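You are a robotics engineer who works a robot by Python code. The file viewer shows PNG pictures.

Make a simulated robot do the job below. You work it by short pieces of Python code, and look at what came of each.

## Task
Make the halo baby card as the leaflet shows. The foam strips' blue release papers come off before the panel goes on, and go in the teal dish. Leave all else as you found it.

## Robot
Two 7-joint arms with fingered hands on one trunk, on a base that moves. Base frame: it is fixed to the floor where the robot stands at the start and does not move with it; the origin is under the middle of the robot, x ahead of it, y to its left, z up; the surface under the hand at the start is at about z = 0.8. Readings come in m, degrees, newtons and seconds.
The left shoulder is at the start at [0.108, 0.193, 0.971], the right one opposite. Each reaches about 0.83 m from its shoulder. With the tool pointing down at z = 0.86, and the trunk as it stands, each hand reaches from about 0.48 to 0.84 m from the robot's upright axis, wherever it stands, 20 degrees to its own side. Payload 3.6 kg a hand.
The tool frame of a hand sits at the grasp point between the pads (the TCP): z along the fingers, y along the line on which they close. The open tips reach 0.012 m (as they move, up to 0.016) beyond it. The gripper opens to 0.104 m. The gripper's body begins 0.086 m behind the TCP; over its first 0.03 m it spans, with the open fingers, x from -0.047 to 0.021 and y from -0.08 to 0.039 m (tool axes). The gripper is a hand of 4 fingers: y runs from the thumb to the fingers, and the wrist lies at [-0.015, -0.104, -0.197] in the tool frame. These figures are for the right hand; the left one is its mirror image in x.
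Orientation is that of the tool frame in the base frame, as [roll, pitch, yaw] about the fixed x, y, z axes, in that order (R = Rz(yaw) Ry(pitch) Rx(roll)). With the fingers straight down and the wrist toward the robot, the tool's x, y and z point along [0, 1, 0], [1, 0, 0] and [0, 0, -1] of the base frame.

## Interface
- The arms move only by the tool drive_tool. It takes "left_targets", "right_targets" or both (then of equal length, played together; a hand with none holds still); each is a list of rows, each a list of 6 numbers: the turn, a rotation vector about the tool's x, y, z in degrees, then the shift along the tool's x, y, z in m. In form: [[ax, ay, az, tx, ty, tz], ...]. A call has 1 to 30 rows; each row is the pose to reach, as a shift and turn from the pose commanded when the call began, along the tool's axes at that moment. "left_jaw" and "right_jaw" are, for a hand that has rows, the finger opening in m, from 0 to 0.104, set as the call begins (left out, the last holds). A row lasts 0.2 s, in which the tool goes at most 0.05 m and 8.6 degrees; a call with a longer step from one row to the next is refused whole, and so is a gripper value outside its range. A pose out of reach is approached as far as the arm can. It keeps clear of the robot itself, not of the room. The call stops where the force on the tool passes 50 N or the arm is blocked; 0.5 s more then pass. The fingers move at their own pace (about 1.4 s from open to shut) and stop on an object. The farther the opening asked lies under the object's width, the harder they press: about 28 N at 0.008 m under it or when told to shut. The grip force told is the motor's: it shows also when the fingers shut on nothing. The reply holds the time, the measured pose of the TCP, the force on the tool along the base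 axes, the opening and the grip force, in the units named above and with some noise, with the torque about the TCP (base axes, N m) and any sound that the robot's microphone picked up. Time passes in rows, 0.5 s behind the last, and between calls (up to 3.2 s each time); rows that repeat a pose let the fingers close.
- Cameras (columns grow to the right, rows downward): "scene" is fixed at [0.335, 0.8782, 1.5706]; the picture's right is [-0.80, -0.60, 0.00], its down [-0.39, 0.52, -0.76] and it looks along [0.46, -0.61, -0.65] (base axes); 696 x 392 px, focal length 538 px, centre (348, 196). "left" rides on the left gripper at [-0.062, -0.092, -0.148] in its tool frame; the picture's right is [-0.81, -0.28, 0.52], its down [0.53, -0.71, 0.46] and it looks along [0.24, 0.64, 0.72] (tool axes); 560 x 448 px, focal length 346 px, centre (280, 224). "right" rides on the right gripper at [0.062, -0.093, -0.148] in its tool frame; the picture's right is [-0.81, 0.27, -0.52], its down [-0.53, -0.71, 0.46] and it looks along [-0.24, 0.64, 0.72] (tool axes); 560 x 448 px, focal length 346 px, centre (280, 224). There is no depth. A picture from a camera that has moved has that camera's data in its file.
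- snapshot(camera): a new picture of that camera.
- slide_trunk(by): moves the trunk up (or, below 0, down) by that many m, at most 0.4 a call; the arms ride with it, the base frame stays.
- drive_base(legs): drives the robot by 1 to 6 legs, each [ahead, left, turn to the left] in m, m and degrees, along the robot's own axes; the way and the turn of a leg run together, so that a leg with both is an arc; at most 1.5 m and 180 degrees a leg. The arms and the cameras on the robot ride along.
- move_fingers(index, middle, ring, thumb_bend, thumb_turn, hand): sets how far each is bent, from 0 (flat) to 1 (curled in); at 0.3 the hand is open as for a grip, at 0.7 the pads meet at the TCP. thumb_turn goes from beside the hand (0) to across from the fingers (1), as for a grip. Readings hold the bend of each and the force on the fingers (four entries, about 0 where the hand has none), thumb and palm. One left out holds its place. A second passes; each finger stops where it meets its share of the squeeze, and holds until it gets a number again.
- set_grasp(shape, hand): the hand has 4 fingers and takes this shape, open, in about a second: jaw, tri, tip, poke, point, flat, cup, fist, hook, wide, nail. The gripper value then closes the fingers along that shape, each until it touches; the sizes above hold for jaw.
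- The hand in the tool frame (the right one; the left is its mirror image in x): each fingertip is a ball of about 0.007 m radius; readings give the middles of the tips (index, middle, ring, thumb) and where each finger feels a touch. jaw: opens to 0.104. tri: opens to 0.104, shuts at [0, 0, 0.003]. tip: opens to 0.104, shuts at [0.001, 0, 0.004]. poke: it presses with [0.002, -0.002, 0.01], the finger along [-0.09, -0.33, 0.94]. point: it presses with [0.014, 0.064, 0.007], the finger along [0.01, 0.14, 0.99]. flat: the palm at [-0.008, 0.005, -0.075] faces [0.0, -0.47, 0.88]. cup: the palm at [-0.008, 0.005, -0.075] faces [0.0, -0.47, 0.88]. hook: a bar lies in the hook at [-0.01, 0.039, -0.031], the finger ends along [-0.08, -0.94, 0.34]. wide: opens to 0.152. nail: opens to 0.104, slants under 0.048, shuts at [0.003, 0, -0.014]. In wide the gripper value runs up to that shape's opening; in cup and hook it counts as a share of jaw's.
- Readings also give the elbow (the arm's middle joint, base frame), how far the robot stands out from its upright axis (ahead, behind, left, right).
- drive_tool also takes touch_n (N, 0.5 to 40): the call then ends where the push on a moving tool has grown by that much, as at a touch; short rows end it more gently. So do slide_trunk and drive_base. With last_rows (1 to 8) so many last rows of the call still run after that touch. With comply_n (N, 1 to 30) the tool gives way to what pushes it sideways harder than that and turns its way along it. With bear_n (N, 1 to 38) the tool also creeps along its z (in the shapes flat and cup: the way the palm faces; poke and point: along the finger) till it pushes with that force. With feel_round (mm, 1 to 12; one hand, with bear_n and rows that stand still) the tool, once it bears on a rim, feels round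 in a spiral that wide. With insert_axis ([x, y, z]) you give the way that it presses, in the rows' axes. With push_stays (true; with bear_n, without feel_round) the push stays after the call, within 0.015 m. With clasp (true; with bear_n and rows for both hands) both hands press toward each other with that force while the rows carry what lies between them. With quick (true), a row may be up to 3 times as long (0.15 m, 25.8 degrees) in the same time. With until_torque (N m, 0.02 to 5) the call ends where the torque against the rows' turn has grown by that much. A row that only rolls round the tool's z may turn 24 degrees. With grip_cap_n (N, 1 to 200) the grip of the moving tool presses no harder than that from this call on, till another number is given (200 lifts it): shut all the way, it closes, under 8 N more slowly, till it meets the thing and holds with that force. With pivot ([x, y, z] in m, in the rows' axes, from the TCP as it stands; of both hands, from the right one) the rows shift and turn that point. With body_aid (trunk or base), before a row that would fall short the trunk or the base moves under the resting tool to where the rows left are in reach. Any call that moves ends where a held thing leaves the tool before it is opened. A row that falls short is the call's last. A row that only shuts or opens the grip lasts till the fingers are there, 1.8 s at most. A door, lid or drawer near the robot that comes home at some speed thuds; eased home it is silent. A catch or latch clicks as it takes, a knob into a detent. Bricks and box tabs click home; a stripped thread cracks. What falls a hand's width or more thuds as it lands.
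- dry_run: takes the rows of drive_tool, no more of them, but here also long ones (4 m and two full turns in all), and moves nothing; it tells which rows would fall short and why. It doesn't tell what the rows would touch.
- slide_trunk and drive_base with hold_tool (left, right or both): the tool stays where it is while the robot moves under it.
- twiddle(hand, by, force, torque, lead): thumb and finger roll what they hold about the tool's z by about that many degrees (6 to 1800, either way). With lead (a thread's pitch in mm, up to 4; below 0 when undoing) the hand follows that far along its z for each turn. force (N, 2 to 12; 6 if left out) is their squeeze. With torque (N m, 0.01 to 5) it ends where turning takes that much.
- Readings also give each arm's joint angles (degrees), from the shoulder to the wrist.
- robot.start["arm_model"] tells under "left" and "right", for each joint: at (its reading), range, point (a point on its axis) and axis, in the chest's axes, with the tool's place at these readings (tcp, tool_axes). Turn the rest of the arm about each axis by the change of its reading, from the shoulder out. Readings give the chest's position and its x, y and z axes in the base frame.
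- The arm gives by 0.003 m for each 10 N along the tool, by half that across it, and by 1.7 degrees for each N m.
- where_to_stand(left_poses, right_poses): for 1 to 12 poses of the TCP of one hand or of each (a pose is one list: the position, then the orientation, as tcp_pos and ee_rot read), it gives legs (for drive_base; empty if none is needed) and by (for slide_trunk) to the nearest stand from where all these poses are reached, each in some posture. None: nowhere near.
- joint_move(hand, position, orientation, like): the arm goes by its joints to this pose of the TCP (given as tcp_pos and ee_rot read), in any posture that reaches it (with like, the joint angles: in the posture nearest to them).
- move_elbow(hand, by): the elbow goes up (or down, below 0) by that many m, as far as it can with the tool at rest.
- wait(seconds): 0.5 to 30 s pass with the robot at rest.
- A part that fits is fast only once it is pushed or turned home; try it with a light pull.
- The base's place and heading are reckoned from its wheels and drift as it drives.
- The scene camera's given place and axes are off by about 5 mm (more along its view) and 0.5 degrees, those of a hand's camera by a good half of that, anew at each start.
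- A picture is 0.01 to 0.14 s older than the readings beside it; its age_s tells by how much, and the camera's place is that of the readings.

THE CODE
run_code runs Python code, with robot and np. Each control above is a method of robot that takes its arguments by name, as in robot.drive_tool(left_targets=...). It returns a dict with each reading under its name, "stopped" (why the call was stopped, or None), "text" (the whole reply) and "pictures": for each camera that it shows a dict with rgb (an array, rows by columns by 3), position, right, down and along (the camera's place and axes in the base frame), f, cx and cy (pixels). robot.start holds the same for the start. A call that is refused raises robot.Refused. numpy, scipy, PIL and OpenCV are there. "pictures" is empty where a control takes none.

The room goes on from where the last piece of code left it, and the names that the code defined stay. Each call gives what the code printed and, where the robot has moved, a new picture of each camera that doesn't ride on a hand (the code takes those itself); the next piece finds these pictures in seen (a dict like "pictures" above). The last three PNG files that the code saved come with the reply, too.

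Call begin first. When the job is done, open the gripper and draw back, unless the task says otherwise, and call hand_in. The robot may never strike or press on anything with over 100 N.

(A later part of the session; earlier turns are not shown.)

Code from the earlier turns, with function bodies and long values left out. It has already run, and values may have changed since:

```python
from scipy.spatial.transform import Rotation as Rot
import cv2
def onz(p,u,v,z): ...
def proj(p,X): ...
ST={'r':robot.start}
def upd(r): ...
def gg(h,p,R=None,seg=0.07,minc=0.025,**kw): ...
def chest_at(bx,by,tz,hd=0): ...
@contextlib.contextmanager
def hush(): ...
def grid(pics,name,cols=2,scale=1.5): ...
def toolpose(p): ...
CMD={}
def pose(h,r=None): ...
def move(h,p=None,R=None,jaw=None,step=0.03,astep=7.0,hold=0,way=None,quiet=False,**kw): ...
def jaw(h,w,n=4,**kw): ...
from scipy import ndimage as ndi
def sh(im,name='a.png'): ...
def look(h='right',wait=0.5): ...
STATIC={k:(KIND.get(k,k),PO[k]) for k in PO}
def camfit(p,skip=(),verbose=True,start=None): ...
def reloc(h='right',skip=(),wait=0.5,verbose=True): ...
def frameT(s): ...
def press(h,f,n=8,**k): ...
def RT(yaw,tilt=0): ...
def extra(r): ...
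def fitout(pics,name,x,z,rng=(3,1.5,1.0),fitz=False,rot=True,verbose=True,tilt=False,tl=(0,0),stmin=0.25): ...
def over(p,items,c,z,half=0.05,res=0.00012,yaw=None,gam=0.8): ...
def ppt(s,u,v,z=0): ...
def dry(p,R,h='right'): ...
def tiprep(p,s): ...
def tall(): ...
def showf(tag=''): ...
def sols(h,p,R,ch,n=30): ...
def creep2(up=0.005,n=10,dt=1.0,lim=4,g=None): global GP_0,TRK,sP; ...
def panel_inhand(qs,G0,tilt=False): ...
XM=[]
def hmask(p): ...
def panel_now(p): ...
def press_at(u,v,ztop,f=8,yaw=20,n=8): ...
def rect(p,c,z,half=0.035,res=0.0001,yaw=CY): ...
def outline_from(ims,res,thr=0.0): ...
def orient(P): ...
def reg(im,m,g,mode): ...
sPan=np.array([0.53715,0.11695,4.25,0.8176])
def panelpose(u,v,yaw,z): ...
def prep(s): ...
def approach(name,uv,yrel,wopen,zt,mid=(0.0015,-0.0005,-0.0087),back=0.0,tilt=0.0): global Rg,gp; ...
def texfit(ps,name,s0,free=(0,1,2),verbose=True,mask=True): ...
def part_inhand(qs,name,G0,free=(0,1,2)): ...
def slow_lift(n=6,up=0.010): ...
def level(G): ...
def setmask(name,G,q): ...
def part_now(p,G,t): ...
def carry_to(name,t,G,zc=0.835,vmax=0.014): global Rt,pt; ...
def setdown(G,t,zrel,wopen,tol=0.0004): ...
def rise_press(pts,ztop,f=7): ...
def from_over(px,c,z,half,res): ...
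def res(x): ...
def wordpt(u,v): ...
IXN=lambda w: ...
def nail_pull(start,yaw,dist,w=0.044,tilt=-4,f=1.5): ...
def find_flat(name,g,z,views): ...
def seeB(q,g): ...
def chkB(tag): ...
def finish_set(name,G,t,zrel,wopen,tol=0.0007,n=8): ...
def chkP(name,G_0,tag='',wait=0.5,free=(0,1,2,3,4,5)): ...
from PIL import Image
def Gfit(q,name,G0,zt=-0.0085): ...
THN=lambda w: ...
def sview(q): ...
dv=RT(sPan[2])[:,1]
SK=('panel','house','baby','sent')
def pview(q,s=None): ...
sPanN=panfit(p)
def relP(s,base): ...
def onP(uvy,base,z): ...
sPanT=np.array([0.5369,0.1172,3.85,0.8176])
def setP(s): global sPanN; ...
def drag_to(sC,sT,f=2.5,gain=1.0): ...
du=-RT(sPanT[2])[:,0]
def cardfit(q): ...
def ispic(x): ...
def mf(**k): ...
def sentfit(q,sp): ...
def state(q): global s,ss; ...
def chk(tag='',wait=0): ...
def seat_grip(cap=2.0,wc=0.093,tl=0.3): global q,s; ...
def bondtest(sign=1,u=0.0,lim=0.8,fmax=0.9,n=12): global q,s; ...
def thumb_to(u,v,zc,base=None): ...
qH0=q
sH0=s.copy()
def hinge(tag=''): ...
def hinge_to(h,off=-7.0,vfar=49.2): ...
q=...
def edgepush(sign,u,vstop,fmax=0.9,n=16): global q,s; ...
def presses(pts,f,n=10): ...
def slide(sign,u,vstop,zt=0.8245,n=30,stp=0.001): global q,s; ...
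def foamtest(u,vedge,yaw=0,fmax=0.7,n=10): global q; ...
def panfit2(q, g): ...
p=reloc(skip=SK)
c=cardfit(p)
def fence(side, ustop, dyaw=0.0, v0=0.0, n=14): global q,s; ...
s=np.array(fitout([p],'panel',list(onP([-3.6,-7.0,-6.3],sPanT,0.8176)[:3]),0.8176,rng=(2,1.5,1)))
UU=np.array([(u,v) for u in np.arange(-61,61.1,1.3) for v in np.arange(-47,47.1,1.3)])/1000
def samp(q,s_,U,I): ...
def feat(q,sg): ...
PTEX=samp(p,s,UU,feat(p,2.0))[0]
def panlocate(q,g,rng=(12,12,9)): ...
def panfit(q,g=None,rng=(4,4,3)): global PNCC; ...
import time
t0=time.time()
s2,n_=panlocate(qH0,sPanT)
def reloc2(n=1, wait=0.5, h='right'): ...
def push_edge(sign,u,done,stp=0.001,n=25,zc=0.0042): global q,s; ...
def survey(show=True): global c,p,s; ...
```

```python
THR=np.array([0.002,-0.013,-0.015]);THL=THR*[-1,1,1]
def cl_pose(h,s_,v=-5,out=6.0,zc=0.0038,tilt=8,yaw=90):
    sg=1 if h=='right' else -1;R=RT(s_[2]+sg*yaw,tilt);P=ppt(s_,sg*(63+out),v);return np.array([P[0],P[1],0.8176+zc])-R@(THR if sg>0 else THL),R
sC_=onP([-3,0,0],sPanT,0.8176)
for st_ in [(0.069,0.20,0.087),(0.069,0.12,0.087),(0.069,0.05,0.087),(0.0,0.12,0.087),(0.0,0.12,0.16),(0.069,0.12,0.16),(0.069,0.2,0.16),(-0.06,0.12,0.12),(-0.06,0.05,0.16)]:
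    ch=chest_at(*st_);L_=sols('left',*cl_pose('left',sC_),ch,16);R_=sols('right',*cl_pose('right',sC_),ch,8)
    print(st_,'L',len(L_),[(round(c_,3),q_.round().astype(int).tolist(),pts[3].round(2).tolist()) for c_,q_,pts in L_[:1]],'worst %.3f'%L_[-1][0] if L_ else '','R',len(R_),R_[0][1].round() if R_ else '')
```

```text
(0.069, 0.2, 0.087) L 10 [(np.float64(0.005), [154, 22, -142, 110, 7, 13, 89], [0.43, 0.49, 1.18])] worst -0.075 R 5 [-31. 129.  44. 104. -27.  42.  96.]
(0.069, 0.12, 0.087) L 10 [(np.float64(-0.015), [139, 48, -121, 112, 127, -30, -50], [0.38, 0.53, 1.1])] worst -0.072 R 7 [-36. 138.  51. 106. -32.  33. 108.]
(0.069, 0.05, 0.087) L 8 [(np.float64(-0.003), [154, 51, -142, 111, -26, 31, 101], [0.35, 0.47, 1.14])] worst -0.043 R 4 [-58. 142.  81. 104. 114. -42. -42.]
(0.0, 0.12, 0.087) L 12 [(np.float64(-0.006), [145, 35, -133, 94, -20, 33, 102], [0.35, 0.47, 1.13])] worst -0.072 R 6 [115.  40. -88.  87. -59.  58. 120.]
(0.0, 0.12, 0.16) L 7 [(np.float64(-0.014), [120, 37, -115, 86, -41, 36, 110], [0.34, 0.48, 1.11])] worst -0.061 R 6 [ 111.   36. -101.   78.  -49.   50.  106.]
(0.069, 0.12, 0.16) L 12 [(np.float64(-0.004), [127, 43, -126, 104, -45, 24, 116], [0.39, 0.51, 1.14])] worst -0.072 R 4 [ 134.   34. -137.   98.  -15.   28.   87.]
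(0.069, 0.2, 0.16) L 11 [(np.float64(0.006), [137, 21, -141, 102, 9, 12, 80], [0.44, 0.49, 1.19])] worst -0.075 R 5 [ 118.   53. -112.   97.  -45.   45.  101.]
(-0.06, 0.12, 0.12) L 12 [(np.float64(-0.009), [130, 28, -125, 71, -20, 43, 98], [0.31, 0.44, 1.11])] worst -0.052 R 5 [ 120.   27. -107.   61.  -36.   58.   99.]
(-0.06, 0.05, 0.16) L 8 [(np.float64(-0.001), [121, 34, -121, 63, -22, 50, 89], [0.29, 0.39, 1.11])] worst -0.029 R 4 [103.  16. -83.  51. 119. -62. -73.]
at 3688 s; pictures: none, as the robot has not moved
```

```python
tall();TB=np.array(ST['r']['right_fingertips'][3])
R=RT(sPanT[2],-2.0);P=ppt(s,1.5,-3.5);g=np.array([P[0],P[1],0.8186+0.007])-R@TB;print(g,dry(g,R),dry(g-du*0.1,R))
with hush(): assert gg('right',g+[0,0,0.02],R,seg=0.1)
reloc2();move('right',g+[0,0,0.003],R,step=0.004,quiet=True);q=reloc2();print(tiprep(q,s)[[0,3]].tolist())
with hush(): press('right',1.0,10)
tall();q=reloc2();s=panfit(q,s);print(relP(s,sPanT).round(2),PNCC,tiprep(q,s)[[0,3]].tolist())
pc,Rc=pose('right');move('right',pc-du*0.008,Rc,step=0.001,quiet=True,bear_n=1.0);tall()
q=reloc2();s=panfit(q,onP([-6,0,0],s,0.8176),rng=(6,2,3));setP(s);print(relP(s,sPanT).round(2),PNCC,tiprep(q,s)[[0,3]].tolist())
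sh(np.array(Image.fromarray(q['rgb']).resize((1120,896),Image.LANCZOS)))
```

```text
w 0.0962 gf 0.0 ff [0.0, 0.0, 0.1, 0.0, 0.1, 0.0] F [0.6, -0.5, -0.3] 
 touch None 
 tips [[-0.0002, 0.0594, 0.002], [-0.0094, -0.0037, -0.0468], [-0.0249, -0.0067, -0.0558], [-0.0006, -0.0603, 0.0011]] None
[0.5921 0.1273 0.8246] every row is in reach every row is in reach
[[-1.3, 116.8, 5.5], [1.9, -2.8, 10.4]]
w 0.0941 gf 0.1 ff [0.0, 0.1, 0.0, 0.0, 0.0, 0.0] F [-0.6, -0.1, -0.2] 
 touch None 
 tips [[-0.0002, 0.0594, 0.002], [-0.0094, -0.0037, -0.0468], [-0.0249, -0.0067, -0.0558], [-0.0003, -0.0604, -0.0007]] None
[-7.47 -0.58 -0.91] 0.9281065464019775 [[-0.3, 116.1, 2.9], [1.9, -2.7, 7.9]]
w 0.0924 gf 0.0 ff [0.1, 0.0, 0.0, 0.0, 0.7, 0.0] F [1.3, -0.1, 0.0] 
 touch [None, None, None, [-0.0002, -0.0596, 0.0095]] 
 tips [[-0.0002, 0.0594, 0.002], [-0.0094, -0.0037, -0.0468], [-0.0249, -0.0067, -0.0558], [0.0001, -0.059, 0.0022]] None
[-7.67 -0.57 -0.8 ] 0.8184313774108887 [[-7.5, 116.4, 3.5], [-5.6, -3.0, 7.8]]
at 3703 s; pictures: scene, a.png
```

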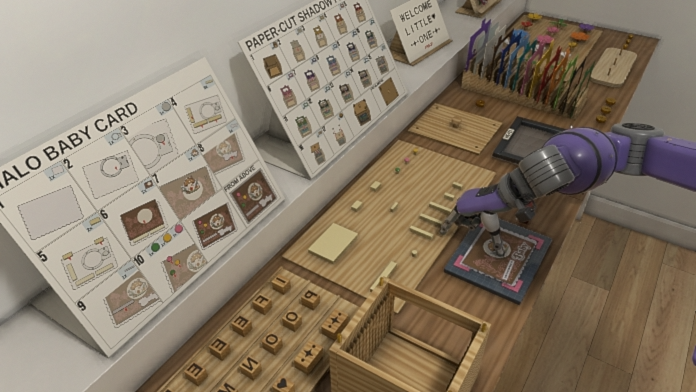

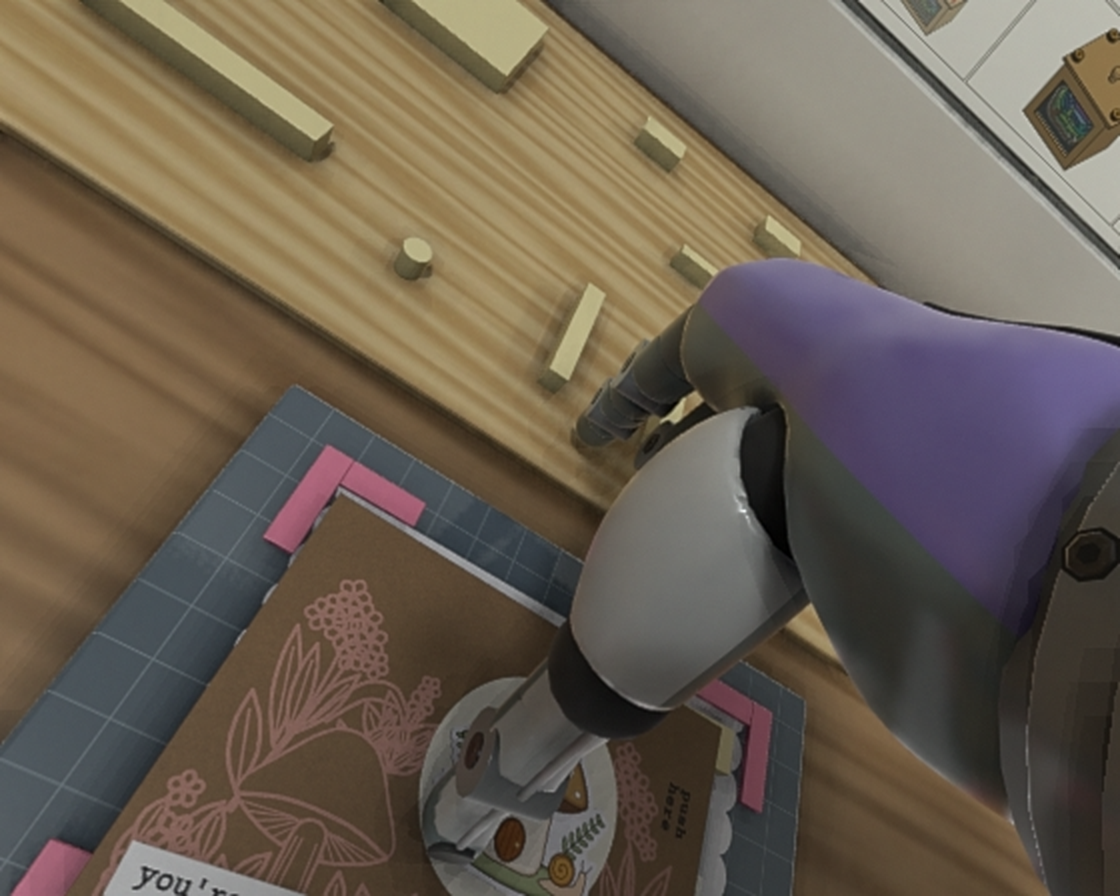

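```python
pc,Rc=pose('right');move('right',pc+[0,0,0.004],Rc,step=0.002,quiet=True)
TB=np.array(ST['r']['right_fingertips'][3]);R=RT(sPanT[2],-5.0)
print([dry(np.array([P[0],P[1],0.8256])-RT(sPanT[2],t_)@TB,RT(sPanT[2],t_))[:20] for t_ in (-5,5,12)])
print(RT(0,10)[:,2],RT(0,10)[:,1])
```

```text
['every row is in reac', 'every row is in reac', 'every row is in reac']
[ 0.1736  0.     -0.9848] [0.9848 0.     0.1736]
at 3704 s; pictures: scene
```

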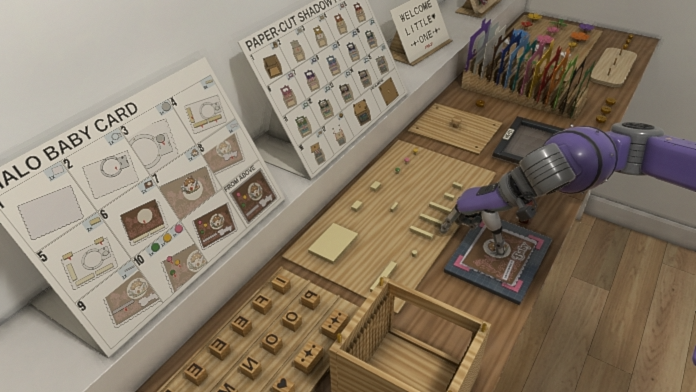

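```python
pc,Rc=pose('right');move('right',pc+[0,0,0.03],Rc,step=0.008,quiet=True)
mf(index=0.93,thumb_bend=0.22);upd(robot.wait(seconds=1.5));tall()
TB=np.array(ST['r']['right_fingertips'][3]);R=RT(sPanT[2],-5.0)
P=ppt(s,0,-15);g=np.array([P[0],P[1],0.8176+0.007])-R@TB
with hush(): assert gg('right',g+[0,0,0.015],R,seg=0.1)
reloc2();move('right',g+[0,0,0.003],R,step=0.004,quiet=True)
with hush(): press('right',2.5,10)
tall();q=reloc2();s=panfit(q,s);print(relP(s,sPanT).round(2),PNCC,tiprep(q,s)[[0,3]].tolist())
pc,Rc=pose('right');move('right',pc-du*0.008,Rc,step=0.001,quiet=True,bear_n=2.5);tall();print(ST['r']['right_mean force'])
q=reloc2();s=panfit(q,onP([-4,0,0],s,0.8176),rng=(6,2,3));setP(s);print(relP(s,sPanT).round(2),PNCC,tiprep(q,s)[[0,3]].tolist())
sh(np.array(Image.fromarray(q['rgb']).resize((1120,896),Image.LANCZOS)))
```

```text
w 0.0387 gf 0.0 ff [0.1, 0.0, 0.0, 0.0, 0.1, 0.0] F [-0.5, 0.2, 0.7] 
 touch None 
 tips [[0.0053, -0.0154, -0.017], [-0.0094, -0.0037, -0.0468], [-0.0249, -0.0067, -0.0558], [-0.0001, -0.066, -0.0007]] None
w 0.0499 gf 2.1 ff [0.1, 0.1, 0.1, 0.0, 3.6, 0.0] F [-2.2, 0.1, 4.0] 
 touch [None, None, None, [-0.0096, -0.0579, 0.0046]] 
 tips [[0.0053, -0.0139, -0.0454], [-0.0094, -0.0037, -0.0468], [-0.0249, -0.0067, -0.0558], [-0.0095, -0.0595, 0.001]] None
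[-4.52  5.21 -0.88] 0.9543618559837341 [[-9.2, 35.3, 47.0], [6.4, -14.3, 5.1]]
w 0.0492 gf 1.4 ff [0.1, 0.1, 0.0, 0.1, 2.8, 0.1] F [-0.6, -0.8, 3.3] 
 touch [None, None, None, [-0.0112, -0.0557, 0.006]] 
 tips [[0.0053, -0.0139, -0.0454], [-0.0094, -0.0037, -0.0468], [-0.0249, -0.0067, -0.0558], [-0.0111, -0.0568, -0.0003]] None
Traceback (most recent call last):
  File "code394", line 9, in <module>
    pc,Rc=pose('right');move('right',pc-du*0.008,Rc,step=0.001,quiet=True,bear_n=2.5);tall();print(ST['r']['right_mean force'])
                                                                                                   ~~~~~~~^^^^^^^^^^^^^^^^^^^^
KeyError: 'right_mean force'
at 3718 s; pictures: scene
```

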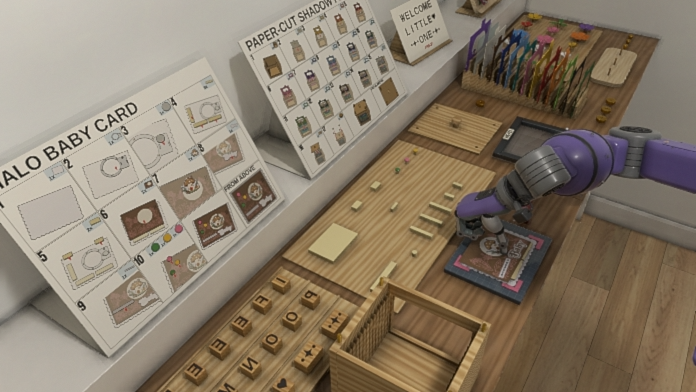

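```python
q=reloc2();s=panfit(q,s,rng=(10,6,6));setP(s);print(relP(s,sPanT).round(2),PNCC,tiprep(q,s)[[0,3]].tolist());tall();print(ST['r']['right_bend'])
sh(np.array(Image.fromarray(q['rgb']).resize((1120,896),Image.LANCZOS)))
```

```text
[-6.82  7.14 -0.96] 0.9535460472106934 [[-14.4, 33.5, 47.3], [2.9, -13.0, 6.3]]
w 0.0492 gf 1.3 ff [0.0, 0.0, 0.1, 0.0, 2.9, 0.0] F [-0.9, -1.5, 2.8] 
 touch [None, None, None, [-0.0104, -0.0554, 0.0061]] 
 tips [[0.0053, -0.0139, -0.0454], [-0.0094, -0.0037, -0.0468], [-0.0249, -0.0067, -0.0558], [-0.0111, -0.0568, -0.0003]] None
[0.93, 0.93, 0.95, 0.38, 1.0]
at 3718 s; pictures: scene, a.png
```

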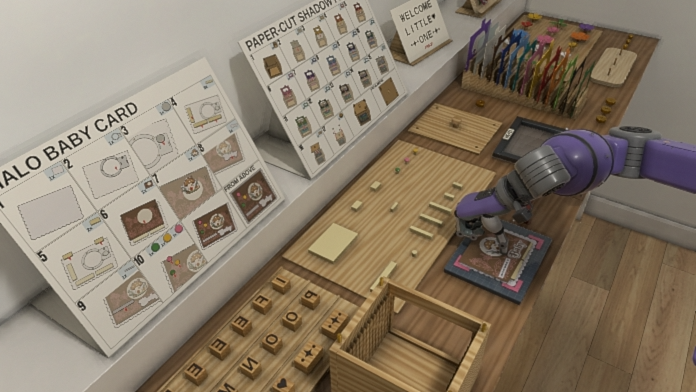

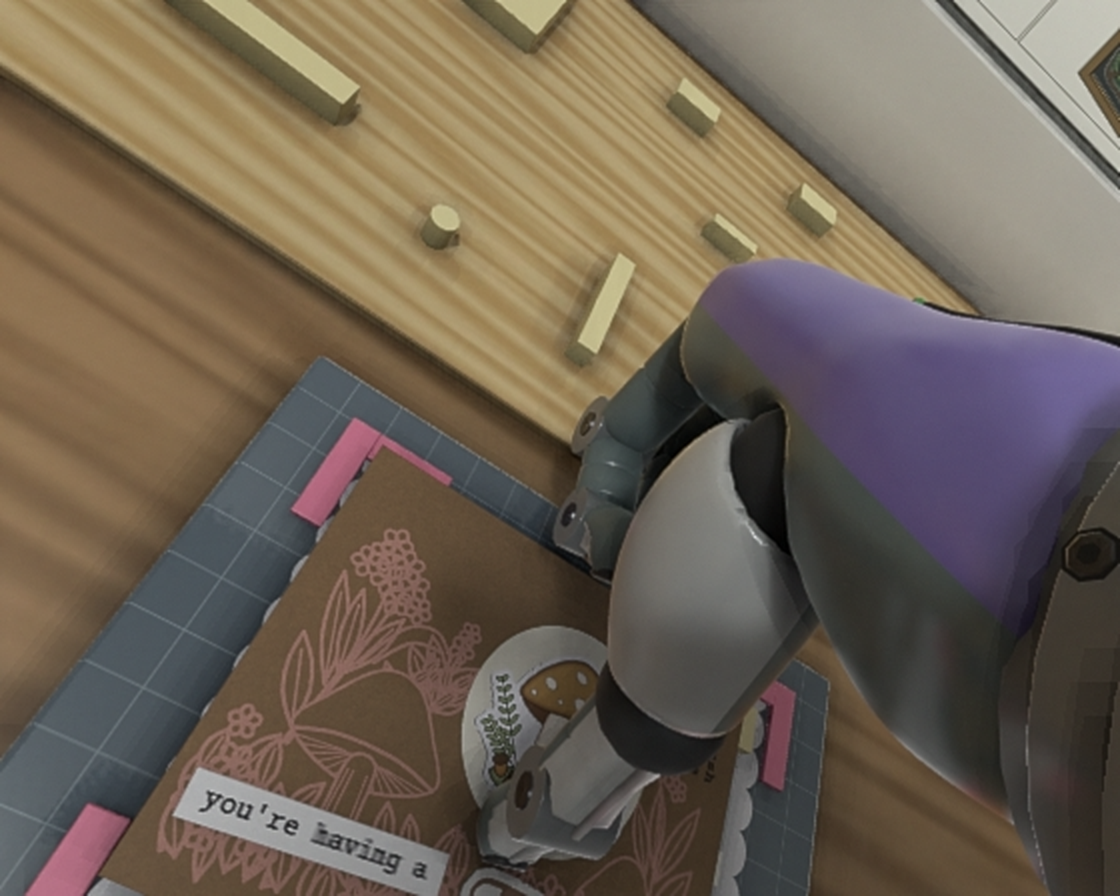

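```python
pc,Rc=pose('right');move('right',pc+[0,0,0.005],Rc,step=0.0025,quiet=True);move('right',pc+[0,0,0.045],Rc,step=0.01,quiet=True)
upd(robot.set_grasp(shape='tip',hand='right'));jaw('right',0.104,n=10,grip_cap_n=200);upd(robot.wait(seconds=2));tall()
survey(False)
push_edge(-1,-1,lambda e:e[1]<-4.0,stp=0.002)
survey()
```

```text
w 0.097 gf 0.0 ff [0.0, 0.0, 0.0, 0.0, 0.0, 0.1] F [-0.5, -0.2, 0.2] 
 touch None 
 tips [[0.0003, 0.0571, 0.0021], [-0.0094, -0.0037, -0.0468], [-0.0249, -0.0067, -0.0558], [0.0003, -0.0586, 0.0023]] None
panel [-7.17  7.28 -0.84] ncc 0.98 card [-0.06  0.09  0.28] panel/card [-7.07  7.22 -1.12]
panel [-7.29  7.43 -0.67] ncc 0.94 0.0 0.1 [-0.4, 58.5, 5.0]
panel [-7.37  7.3  -0.84] ncc 0.94 0.0 0.0 [-0.6, 56.7, 3.0]
panel [-7.34  7.32 -0.77] ncc 0.94 0.0 0.0 [-0.3, 54.6, 4.2]
panel [-7.19  5.2  -0.79] ncc 0.94 0.1 0.1 [-0.4, 54.4, 4.3]
panel [-7.26  4.5  -0.64] ncc 0.95 0.1 0.1 [-0.8, 53.7, 4.4]
panel [-7.49  1.17 -0.85] ncc 0.95 0.0 0.0 [-0.2, 54.6, 4.1]
panel [-7.37  1.17 -0.66] ncc 0.95 0.1 0.0 [-0.4, 53.6, 4.9]
panel [-7.8  -2.41 -1.53] ncc 0.95 0.0 0.0 [-0.4, 54.7, 3.8]
panel [-7.86 -3.71 -1.23] ncc 0.95 0.1 0.0 [-0.6, 54.4, 3.9]
panel [-7.91 -5.03 -1.24] ncc 0.95 0.1 0.0 [-0.9, 54.5, 3.9]
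panel [-7.68 -4.9  -1.1 ] ncc 1.00 card [0.17 1.26 0.61] panel/card [-7.91 -6.07 -1.71]
at 3772 s; pictures: scene, a.png
```

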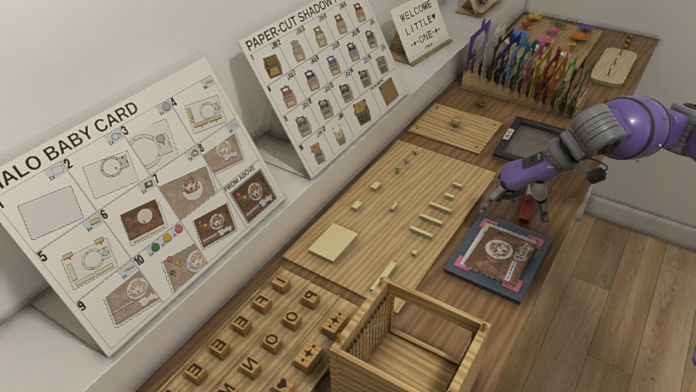

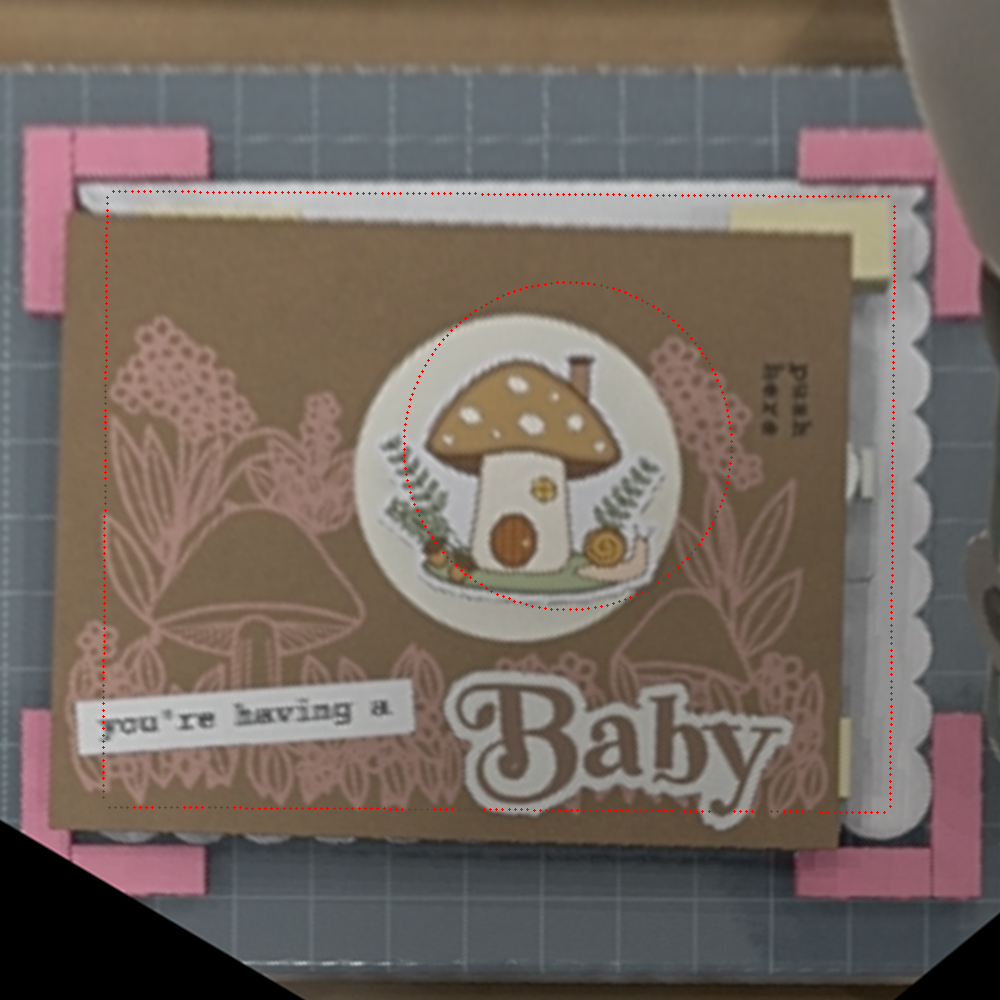

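```python
STATIC['card']=('card',np.r_[c[:3],0.8122])
TB=np.array(ST['r']['right_fingertips'][3]);R=RT(sPanT[2],2.0)
P=ppt(s,63+9,-3.5);g=np.array([P[0],P[1],0.8176+0.0043])-R@TB
with hush(): assert gg('right',g+[0,0,0.015],R,seg=0.1)
reloc2();move('right',g+[0,0,0.005],R,step=0.004,quiet=True);q=reloc2();print(tiprep(q,s)[[0,3]].tolist())
for dz in (0.002,0):
    r=move('right',g+[0,0,dz],R,quiet=True);assert max(r['right_finger forces'])<0.6
q=reloc2();print(tiprep(q,s)[[0,3]].tolist());dcam=q['position']-look(wait=0)['position']
def lk():
    q=look(wait=0.5);q['position']=q['position']+dcam;return q
ims=[]
for k in range(8):
    pc,Rc=pose('right');e=relP(s,sPanT);corr=np.clip(-np.radians(e[2])*63*0.6,-1.5,1.5)/1000
    r=move('right',np.r_[(pc-du*0.006+dv*corr)[:2],g[2]],R,step=0.001,quiet=True)
    q=lk();s=panfit(q,onP([-5,0,0],s,0.8176));setP(s);print(relP(s,sPanT).round(1),'%.2f'%PNCC,tiprep(q,s)[3].tolist(),r['right_finger forces'],r.get('right_touch'))
    if max(r['right_finger forces'])>0.8 or relP(s,sPanT)[0]<-50: break
sh(np.array(Image.fromarray(q['rgb']).resize((1120,896),Image.LANCZOS)))
```

```text
[[68.3, 112.7, 12.2], [70.9, -2.9, 8.4]]
[[70.1, 112.2, 8.6], [72.6, -3.4, 4.5]]
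[-10.7  -6.5  -1. ] 0.95 [69.3, -2.8, 2.5] [0.0, 0.0, 0.0, 0.0, 0.0, 0.0] None
[-17.4  -4.8  -0.5] 0.96 [69.7, -4.4, 3.1] [0.1, 0.2, 0.1, 0.0, 0.2, 0.0] None
[-24.5  -4.6  -0.2] 0.96 [69.5, -4.1, 3.4] [0.0, 0.0, 0.0, 0.1, 0.2, 0.0] None
[-28.8  -4.   -0.4] 0.96 [69.1, -4.1, 5.3] [0.0, 0.0, 0.0, 0.1, 0.1, 0.1] None
[-35.6  -5.4  -0.6] 0.92 [68.9, -3.5, 3.0] [0.0, 0.1, 0.0, 0.1, 0.3, 0.0] [None, None, None, [0.0024, -0.0596, 0.008]]
[-42.2  -6.6  -0.2] 0.96 [69.4, -2.6, 2.9] [0.0, 0.0, 0.1, 0.0, 0.2, 0.1] None
[-44.9  -5.1   0.2] 0.96 [68.5, -3.7, 5.1] [0.1, 0.0, 0.0, 0.1, 0.2, 0.0] None
[-51.8  -6.1   0.2] 0.94 [69.0, -3.3, 3.3] [0.1, 0.0, 0.0, 0.0, 0.0, 0.1] None
at 3808 s; pictures: scene, a.png
```

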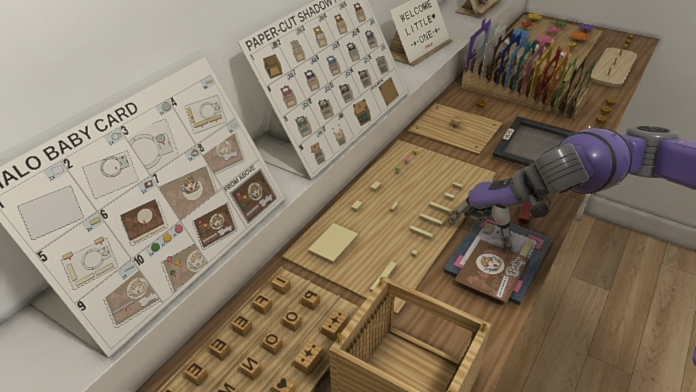

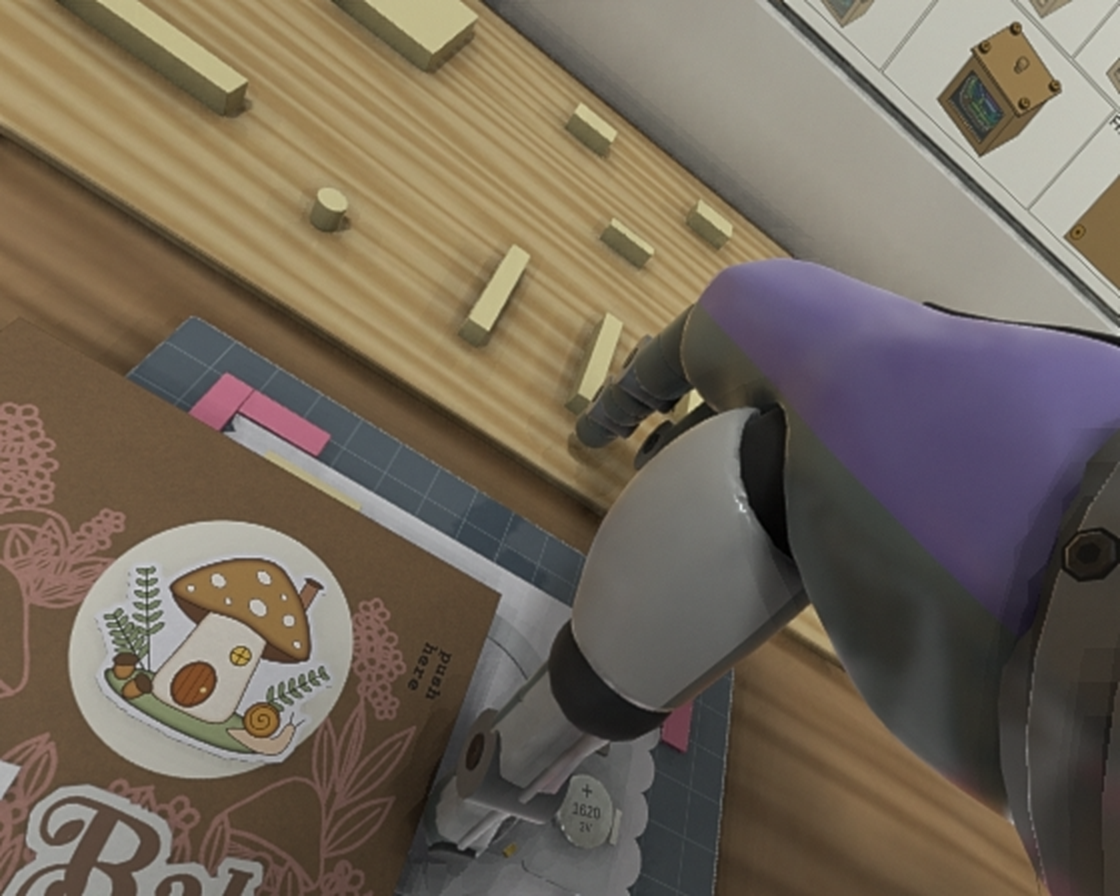

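```python
def panloc6(q,g,free=(0,1,2,3,4),rng=None):
    I=feat(q,2.0);hm=cv2.dilate(hmask(q),np.ones((15,15),np.uint8));g=np.r_[g,np.zeros(6-len(g))].astype(float);_,x=samp(q,g,UU,I);xi=np.clip(x.astype(int),0,[559,447])
    ok=(hm[xi[:,1],xi[:,0]]==0)&(x[:,0]>12)&(x[:,0]<548)&(x[:,1]>12)&(x[:,1]<436);sc=np.array([1e-3,1e-3,1,1e-3,0.02,0.02])
    def S(x):
        s_=g.copy();s_[list(free)]+=np.array(x)*sc[list(free)];return s_
    def ncc(s_,k):
        a=samp(q,s_,UU[ok][::k],I)[0];b=PTEX[ok][::k];a=a-a.mean(0);b=b-b.mean(0);return (a*b).sum()/np.sqrt((a*a).sum()*(b*b).sum())
    if rng is not None:
        C=[(ncc(g+[a/1000,b/1000,c_,0,0,0],7),(a,b,c_)) for a in np.arange(-rng[0],rng[0]+.1,2) for b in np.arange(-rng[1],rng[1]+.1,2) for c_ in np.arange(-rng[2],rng[2]+.1,3)]
        a,b,c_=max(C)[1];g=g+[a/1000,b/1000,c_,0,0,0]
    from scipy.optimize import minimize
    x0=np.zeros(len(free))
    for it in range(2):
        so=minimize(lambda x:-ncc(S(x),2),x0,method='Nelder-Mead',options=dict(initial_simplex=x0+np.r_[np.zeros((1,len(free))),np.eye(len(free))],xatol=0.03,fatol=1e-4));x0=so.x
    return S(x0),-so.fun
def show6(s_): return '%s z %.4f tilt %s'%(relP(s_[:4],sPanT).round(1),s_[3],np.degrees(s_[4:]).round(1))
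s6=np.r_[s,0,0];ims=[]
for k in range(5):
    pc,Rc=pose('right');r=move('right',np.r_[(pc-du*0.005)[:2],g[2]+0.0008],R,step=0.0007,quiet=True)
    q=lk();cands=[]
    for z_,t_ in ((s6[3],s6[4]),(0.8165,0.19)):
        g_=s6.copy();g_[:2]-=du[:2]*0.005;g_[3]=z_;g_[4]=t_;cands.append(panloc6(q,g_,rng=(4,4,3)))
    s6,n_=max(cands,key=lambda x:x[1]);print(show6(s6),'%.2f'%n_,tiprep(q,s6)[3].tolist(),r['right_finger forces'],extra(r)[1:]);ims.append(q)
    if max(r['right_finger forces'])>0.8: break
grid([ims[1],ims[-1]],'a.png',2,1.4)
```

```text
[-58.7  -5.5  -0.2] z 0.8162 tilt [0.5 0. ] 0.96 [68.8, -3.3, 5.1] [0.0, 0.0, 0.0, 0.1, 0.2, 0.0] []
[-61.9  -5.1  -0.8] z 0.8168 tilt [0.4 0. ] 0.96 [68.7, -3.4, 5.4] [0.1, 0.0, 0.0, 0.0, 0.1, 0.1] []
[-68.1  -5.9  -0.9] z 0.8166 tilt [0.3 0. ] 0.96 [68.5, -3.6, 5.4] [0.0, 0.0, 0.0, 0.0, 0.2, 0.0] []
[-71.8  -5.   -0.8] z 0.8159 tilt [0.1 0. ] 0.96 [68.4, -3.5, 6.0] [0.0, 0.1, 0.0, 0.0, 0.1, 0.0] []
[-78.9  -4.3  -1.3] z 0.8161 tilt [1.7 0. ] 0.96 [69.7, -3.4, 3.9] [0.1, 0.0, 0.0, 0.0, 0.0, 0.1] []
at 3831 s; pictures: scene, a.png
```

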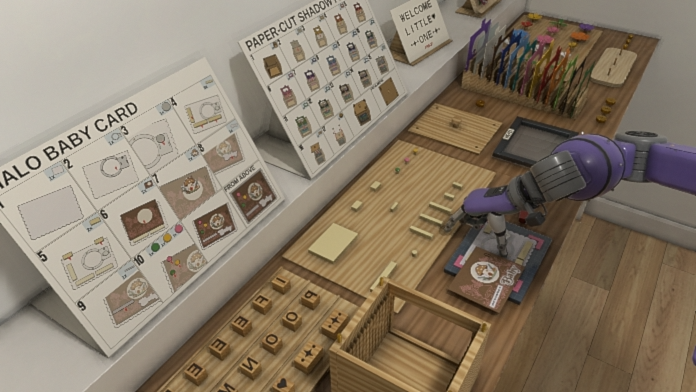

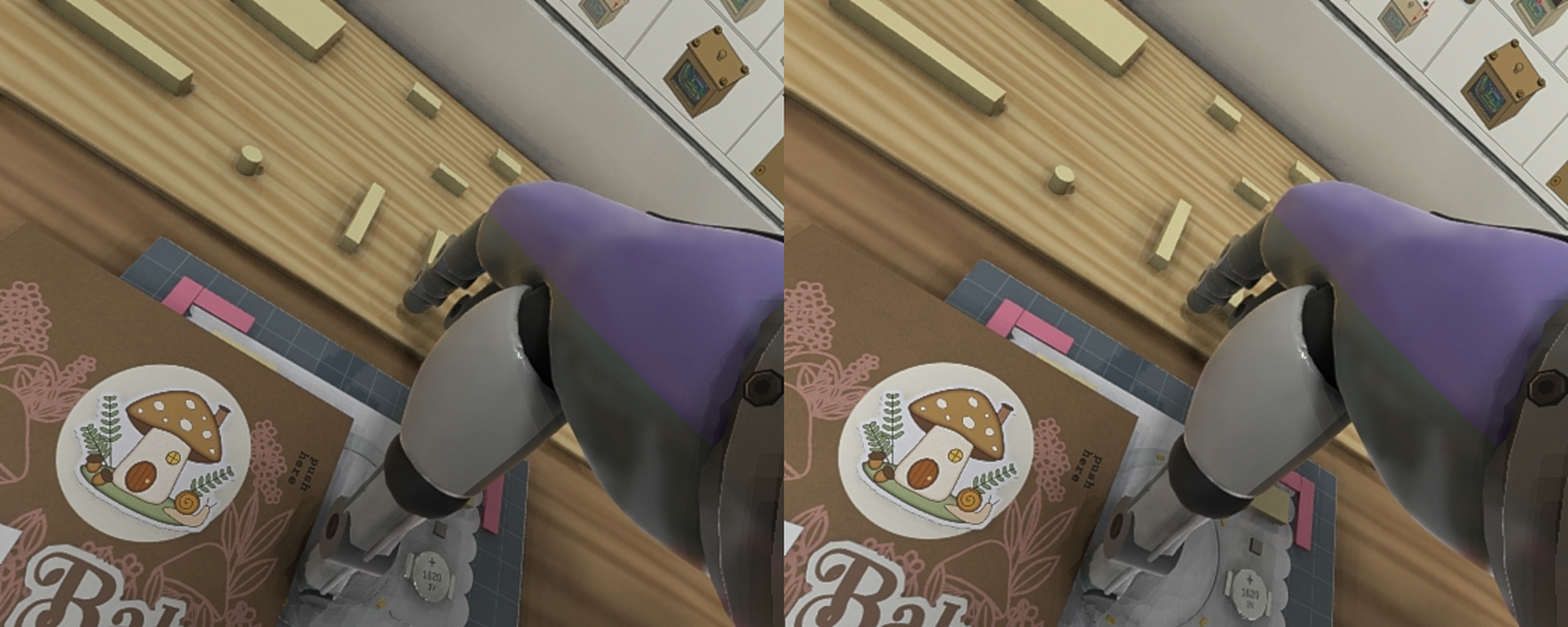

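```python
pc,Rc=pose('right');r=move('right',pc-du*0.001+[0,0,0.009],R,step=0.0007,quiet=True)
def fit6(q,d=0.0):
    global s6
    cands=[]
    for z_,t_ in ((s6[3],s6[4]),(0.8140,0.19),(0.811,0.16)):
        g_=s6.copy();g_[:2]-=du[:2]*d;g_[3]=z_;g_[4]=t_;cands.append(panloc6(q,g_,rng=(6,6,3)))
    s6,n_=max(cands,key=lambda x:x[1]);print(show6(s6),'%.2f'%n_,tiprep(q,s6)[3].tolist(),ST['r']['right_finger forces'],extra(ST['r'])[1:])
q=lk();fit6(q);sh(np.array(Image.fromarray(q['rgb']).resize((1120,896),Image.LANCZOS)))
```

```text
[-80.6  -5.1  -0.2] z 0.8155 tilt [10.4  0. ] 0.96 [71.5, -4.0, 4.6] [0.0, 0.1, 0.1, 0.0, 0.1, 0.1] []
at 3837 s; pictures: scene, a.png
```

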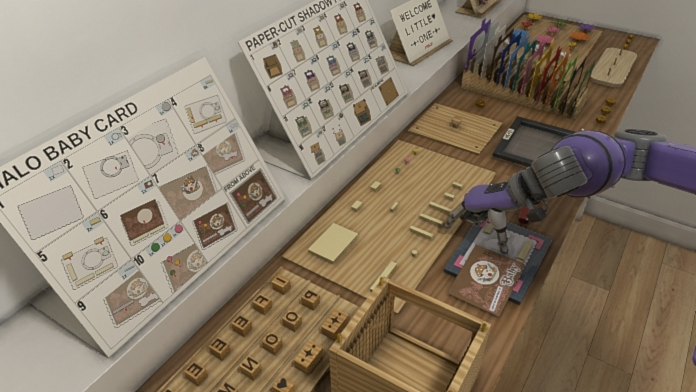

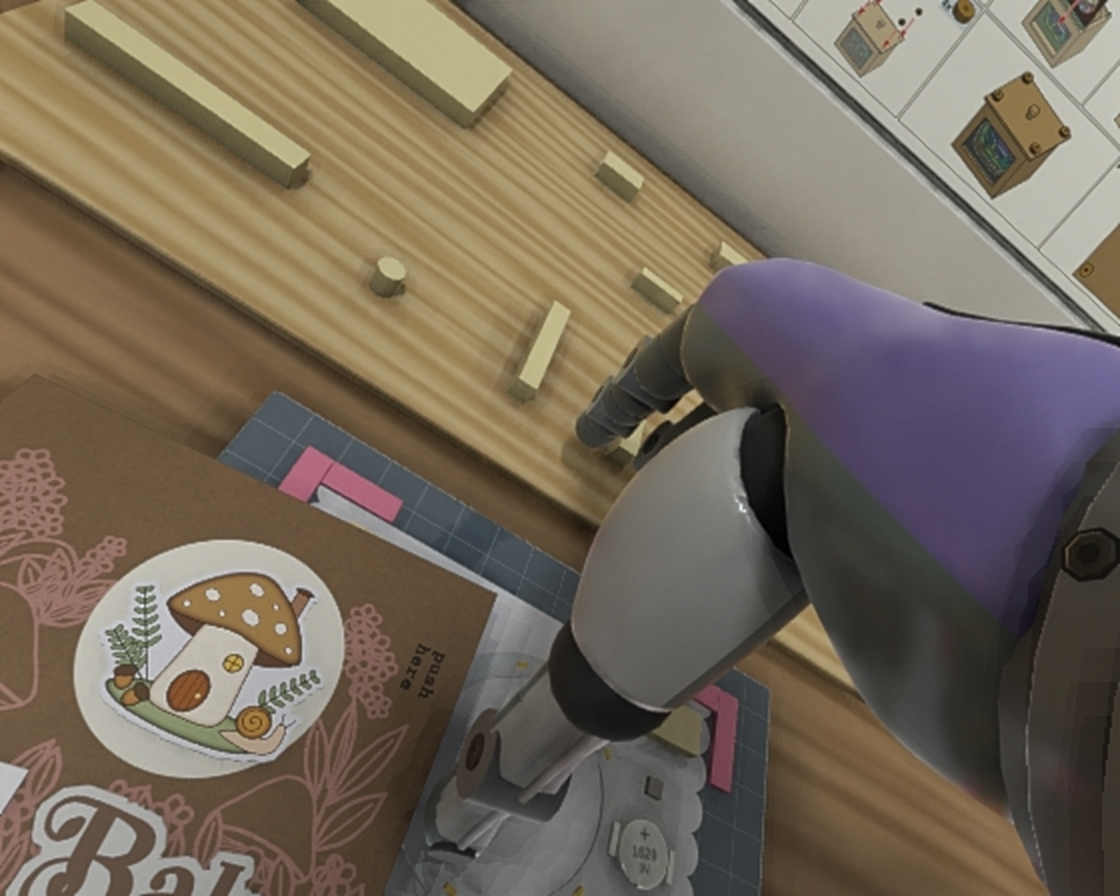

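```python
cm=onz(q,275/2,392/2,0.8112);e=relP([cm[0],cm[1],0,0.8],sPanT);print('mat corner',e[:2]);uM=e[0]
uT=uM-14-1.5
for k in range(8):
    e=relP(s6[:4],sPanT)
    if e[0]<uT+1.5: break
    d_=min(0.006,(e[0]-uT)/1000);corr=np.clip(-np.radians(e[2])*63*0.6,-1.5,1.5)/1000
    zedge=ppt(s6,63,-3.5)[2];pc,Rc=pose('right');zt=zedge+0.0035-0.2*d_+0.001-(R@TB)[2]
    r=move('right',np.r_[(pc-du*d_+dv*corr)[:2],max(zt,0.8228-(R@TB)[2])],R,step=0.0008,quiet=True)
    q=lk();fit6(q,d_*0.8)
    if max(r['right_finger forces'])>0.8: break
pc,Rc=pose('right');move('right',pc+du*0.004,R,step=0.001,quiet=True);move('right',pc+du*0.004+[0,0,0.04],R,step=0.008,quiet=True)
STATIC.pop('panel');[STATIC.pop(n) for n in ('house','baby','sent')];SK=()
with hush(): assert gg('right',[0.555,0.15,0.885],RT(20),seg=0.1)
p=reloc();s6,n_=panloc6(p,s6,rng=(4,4,3));print(show6(s6),n_)
sh(np.array(Image.fromarray(p['rgb']).resize((1120,896),Image.LANCZOS)))
```

```text
mat corner [-96.1295  73.3476]
[-79.9  -5.1  -0.2] z 0.8153 tilt [5.9 0. ] 0.96 [64.8, -3.7, 8.4] [0.0, 0.0, 0.0, 0.0, 0.0, 0.0] []
[-80.5  -3.6   0.1] z 0.8157 tilt [-0.5  0. ] 0.95 [57.3, -4.1, 9.5] [0.0, 0.0, 0.0, 0.1, 0.0, 0.1] []
[-80.2  -4.8   0.1] z 0.8170 tilt [-1.1  0. ] 0.94 [51.2, -3.8, 8.0] [0.0, 0.0, 0.0, 0.1, 2.3, 0.0] []
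camfit n 589 d [-1.24 -0.45  1.18  1.41 -1.11  0.26] sd [0.24 0.26 0.26] tool [0.5557 0.1495 0.8845] cmd [0.5548 0.1503 0.8848]
[-79.6  -4.3  -0.2] z 0.8153 tilt [10.1  0. ] 0.9854558110237122
at 3859 s; pictures: scene, a.png
```

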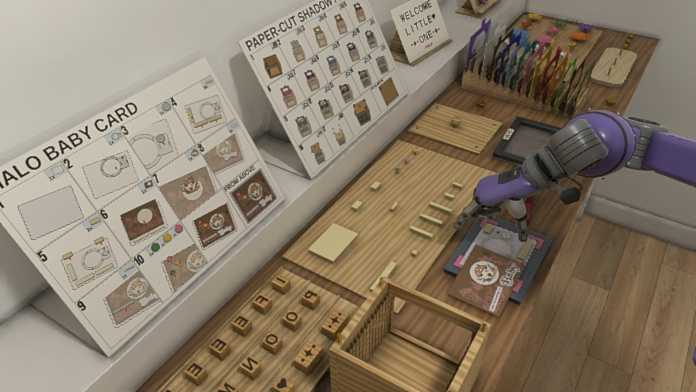

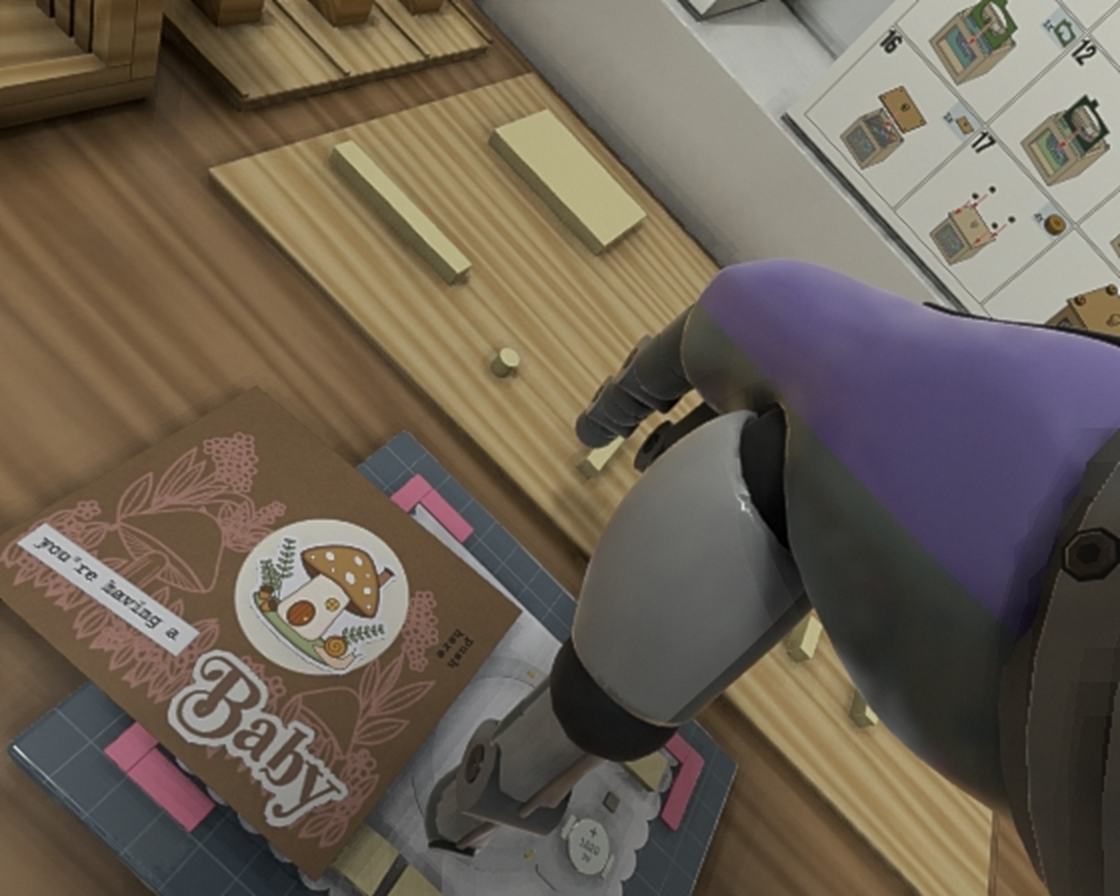

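```python
TB=np.array(ST['r']['right_fingertips'][3]);R=RT(sPanT[2],3.0)
P=ppt(s6,63,-3.5);g=P+du*0.0115+[0,0,-0.0006]-R@TB;print(P,g)
with hush(): assert gg('right',g+[0,0,0.02],R,seg=0.1)
q=reloc();move('right',g,R,step=0.003,quiet=True);q=reloc();dcam=q['position']-look(wait=0)['position'];fit6(q)
uT=-107.5
for k in range(10):
    e=relP(s6[:4],sPanT)
    if e[0]<uT+1.0: break
    d_=min(0.005,(e[0]-uT)/1000);corr=np.clip(-np.radians(e[2])*63*0.6,-1.5,1.5)/1000
    uE=e[0]+62-d_*1000;zedge=0.8169+(uE+62.4)/1000*0.17;pc,Rc=pose('right');zt=max(zedge-0.0003,0.8205)-(R@TB)[2]
    r=move('right',np.r_[(pc-du*d_+dv*corr)[:2],zt],R,step=0.0008,quiet=True)
    q=lk();fit6(q,d_*0.8)
    if max(r['right_finger forces'])>0.8: break
pc,Rc=pose('right');move('right',pc+du*0.004,R,step=0.001,quiet=True);move('right',pc+du*0.004+[0,0,0.04],R,step=0.008,quiet=True)
with hush(): assert gg('right',[0.555,0.15,0.885],RT(20),seg=0.1)
p=reloc();s6,n_=panloc6(p,s6,rng=(4,4,3));print(show6(s6),n_)
sh(np.array(Image.fromarray(p['rgb']).resize((1120,896),Image.LANCZOS)))
```

```text
[0.5278 0.1342 0.8263] [0.5871 0.1275 0.8302]
camfit n 437 d [-1.26 -0.27  1.73  0.41 -0.25  1.2 ] sd [0.25 0.26 0.27] tool [0.5851 0.1279 0.8516] cmd [0.5863 0.1281 0.8505]
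camfit n 411 d [-0.54 -0.13  0.62  0.26 -0.83  0.53] sd [0.23 0.23 0.24] tool [0.5878 0.1282 0.8305] cmd [0.5871 0.1275 0.8302]
[-79.7  -4.4  -0. ] z 0.8152 tilt [10.4  0. ] 0.96 [73.8, -2.8, -2.4] [0.0, 0.1, 0.1, 0.0, 0.0, 0.1] []
[-82.8  -4.2  -0.2] z 0.8135 tilt [10.2  0. ] 0.96 [71.3, -2.5, -4.8] [0.0, 0.0, 0.0, 0.1, 0.1, 0.0] []
[-88.2  -4.8   0.5] z 0.8129 tilt [10.1  0. ] 0.96 [71.6, -2.6, -3.7] [0.0, 0.0, 0.1, 0.1, 0.0, 0.0] []
[-92.6  -5.6   0.7] z 0.8127 tilt [10.3  0. ] 0.96 [71.3, -3.2, -4.6] [0.0, 0.1, 0.0, 0.0, 0.4, 0.0] []
[-95.8  -6.6   0.4] z 0.8124 tilt [10.3  0. ] 0.96 [71.5, -2.7, -3.9] [0.1, 0.0, 0.0, 0.0, 0.0, 0.0] []
[-101.9   -6.4    0.5] z 0.8111 tilt [10.8  0. ] 0.96 [70.0, -0.7, -3.9] [0.0, 0.0, 0.0, 0.0, 1.6, 0.0] []
camfit n 586 d [-0.96 -0.28  1.48  0.97 -0.16 -0.33] sd [0.23 0.26 0.26] tool [0.5558 0.1487 0.885 ] cmd [0.5544 0.1502 0.885 ]
[-101.7   -5.1    0.6] z 0.8115 tilt [10.8  0. ] 0.9785860776901245
at 3897 s; pictures: scene, a.png
```

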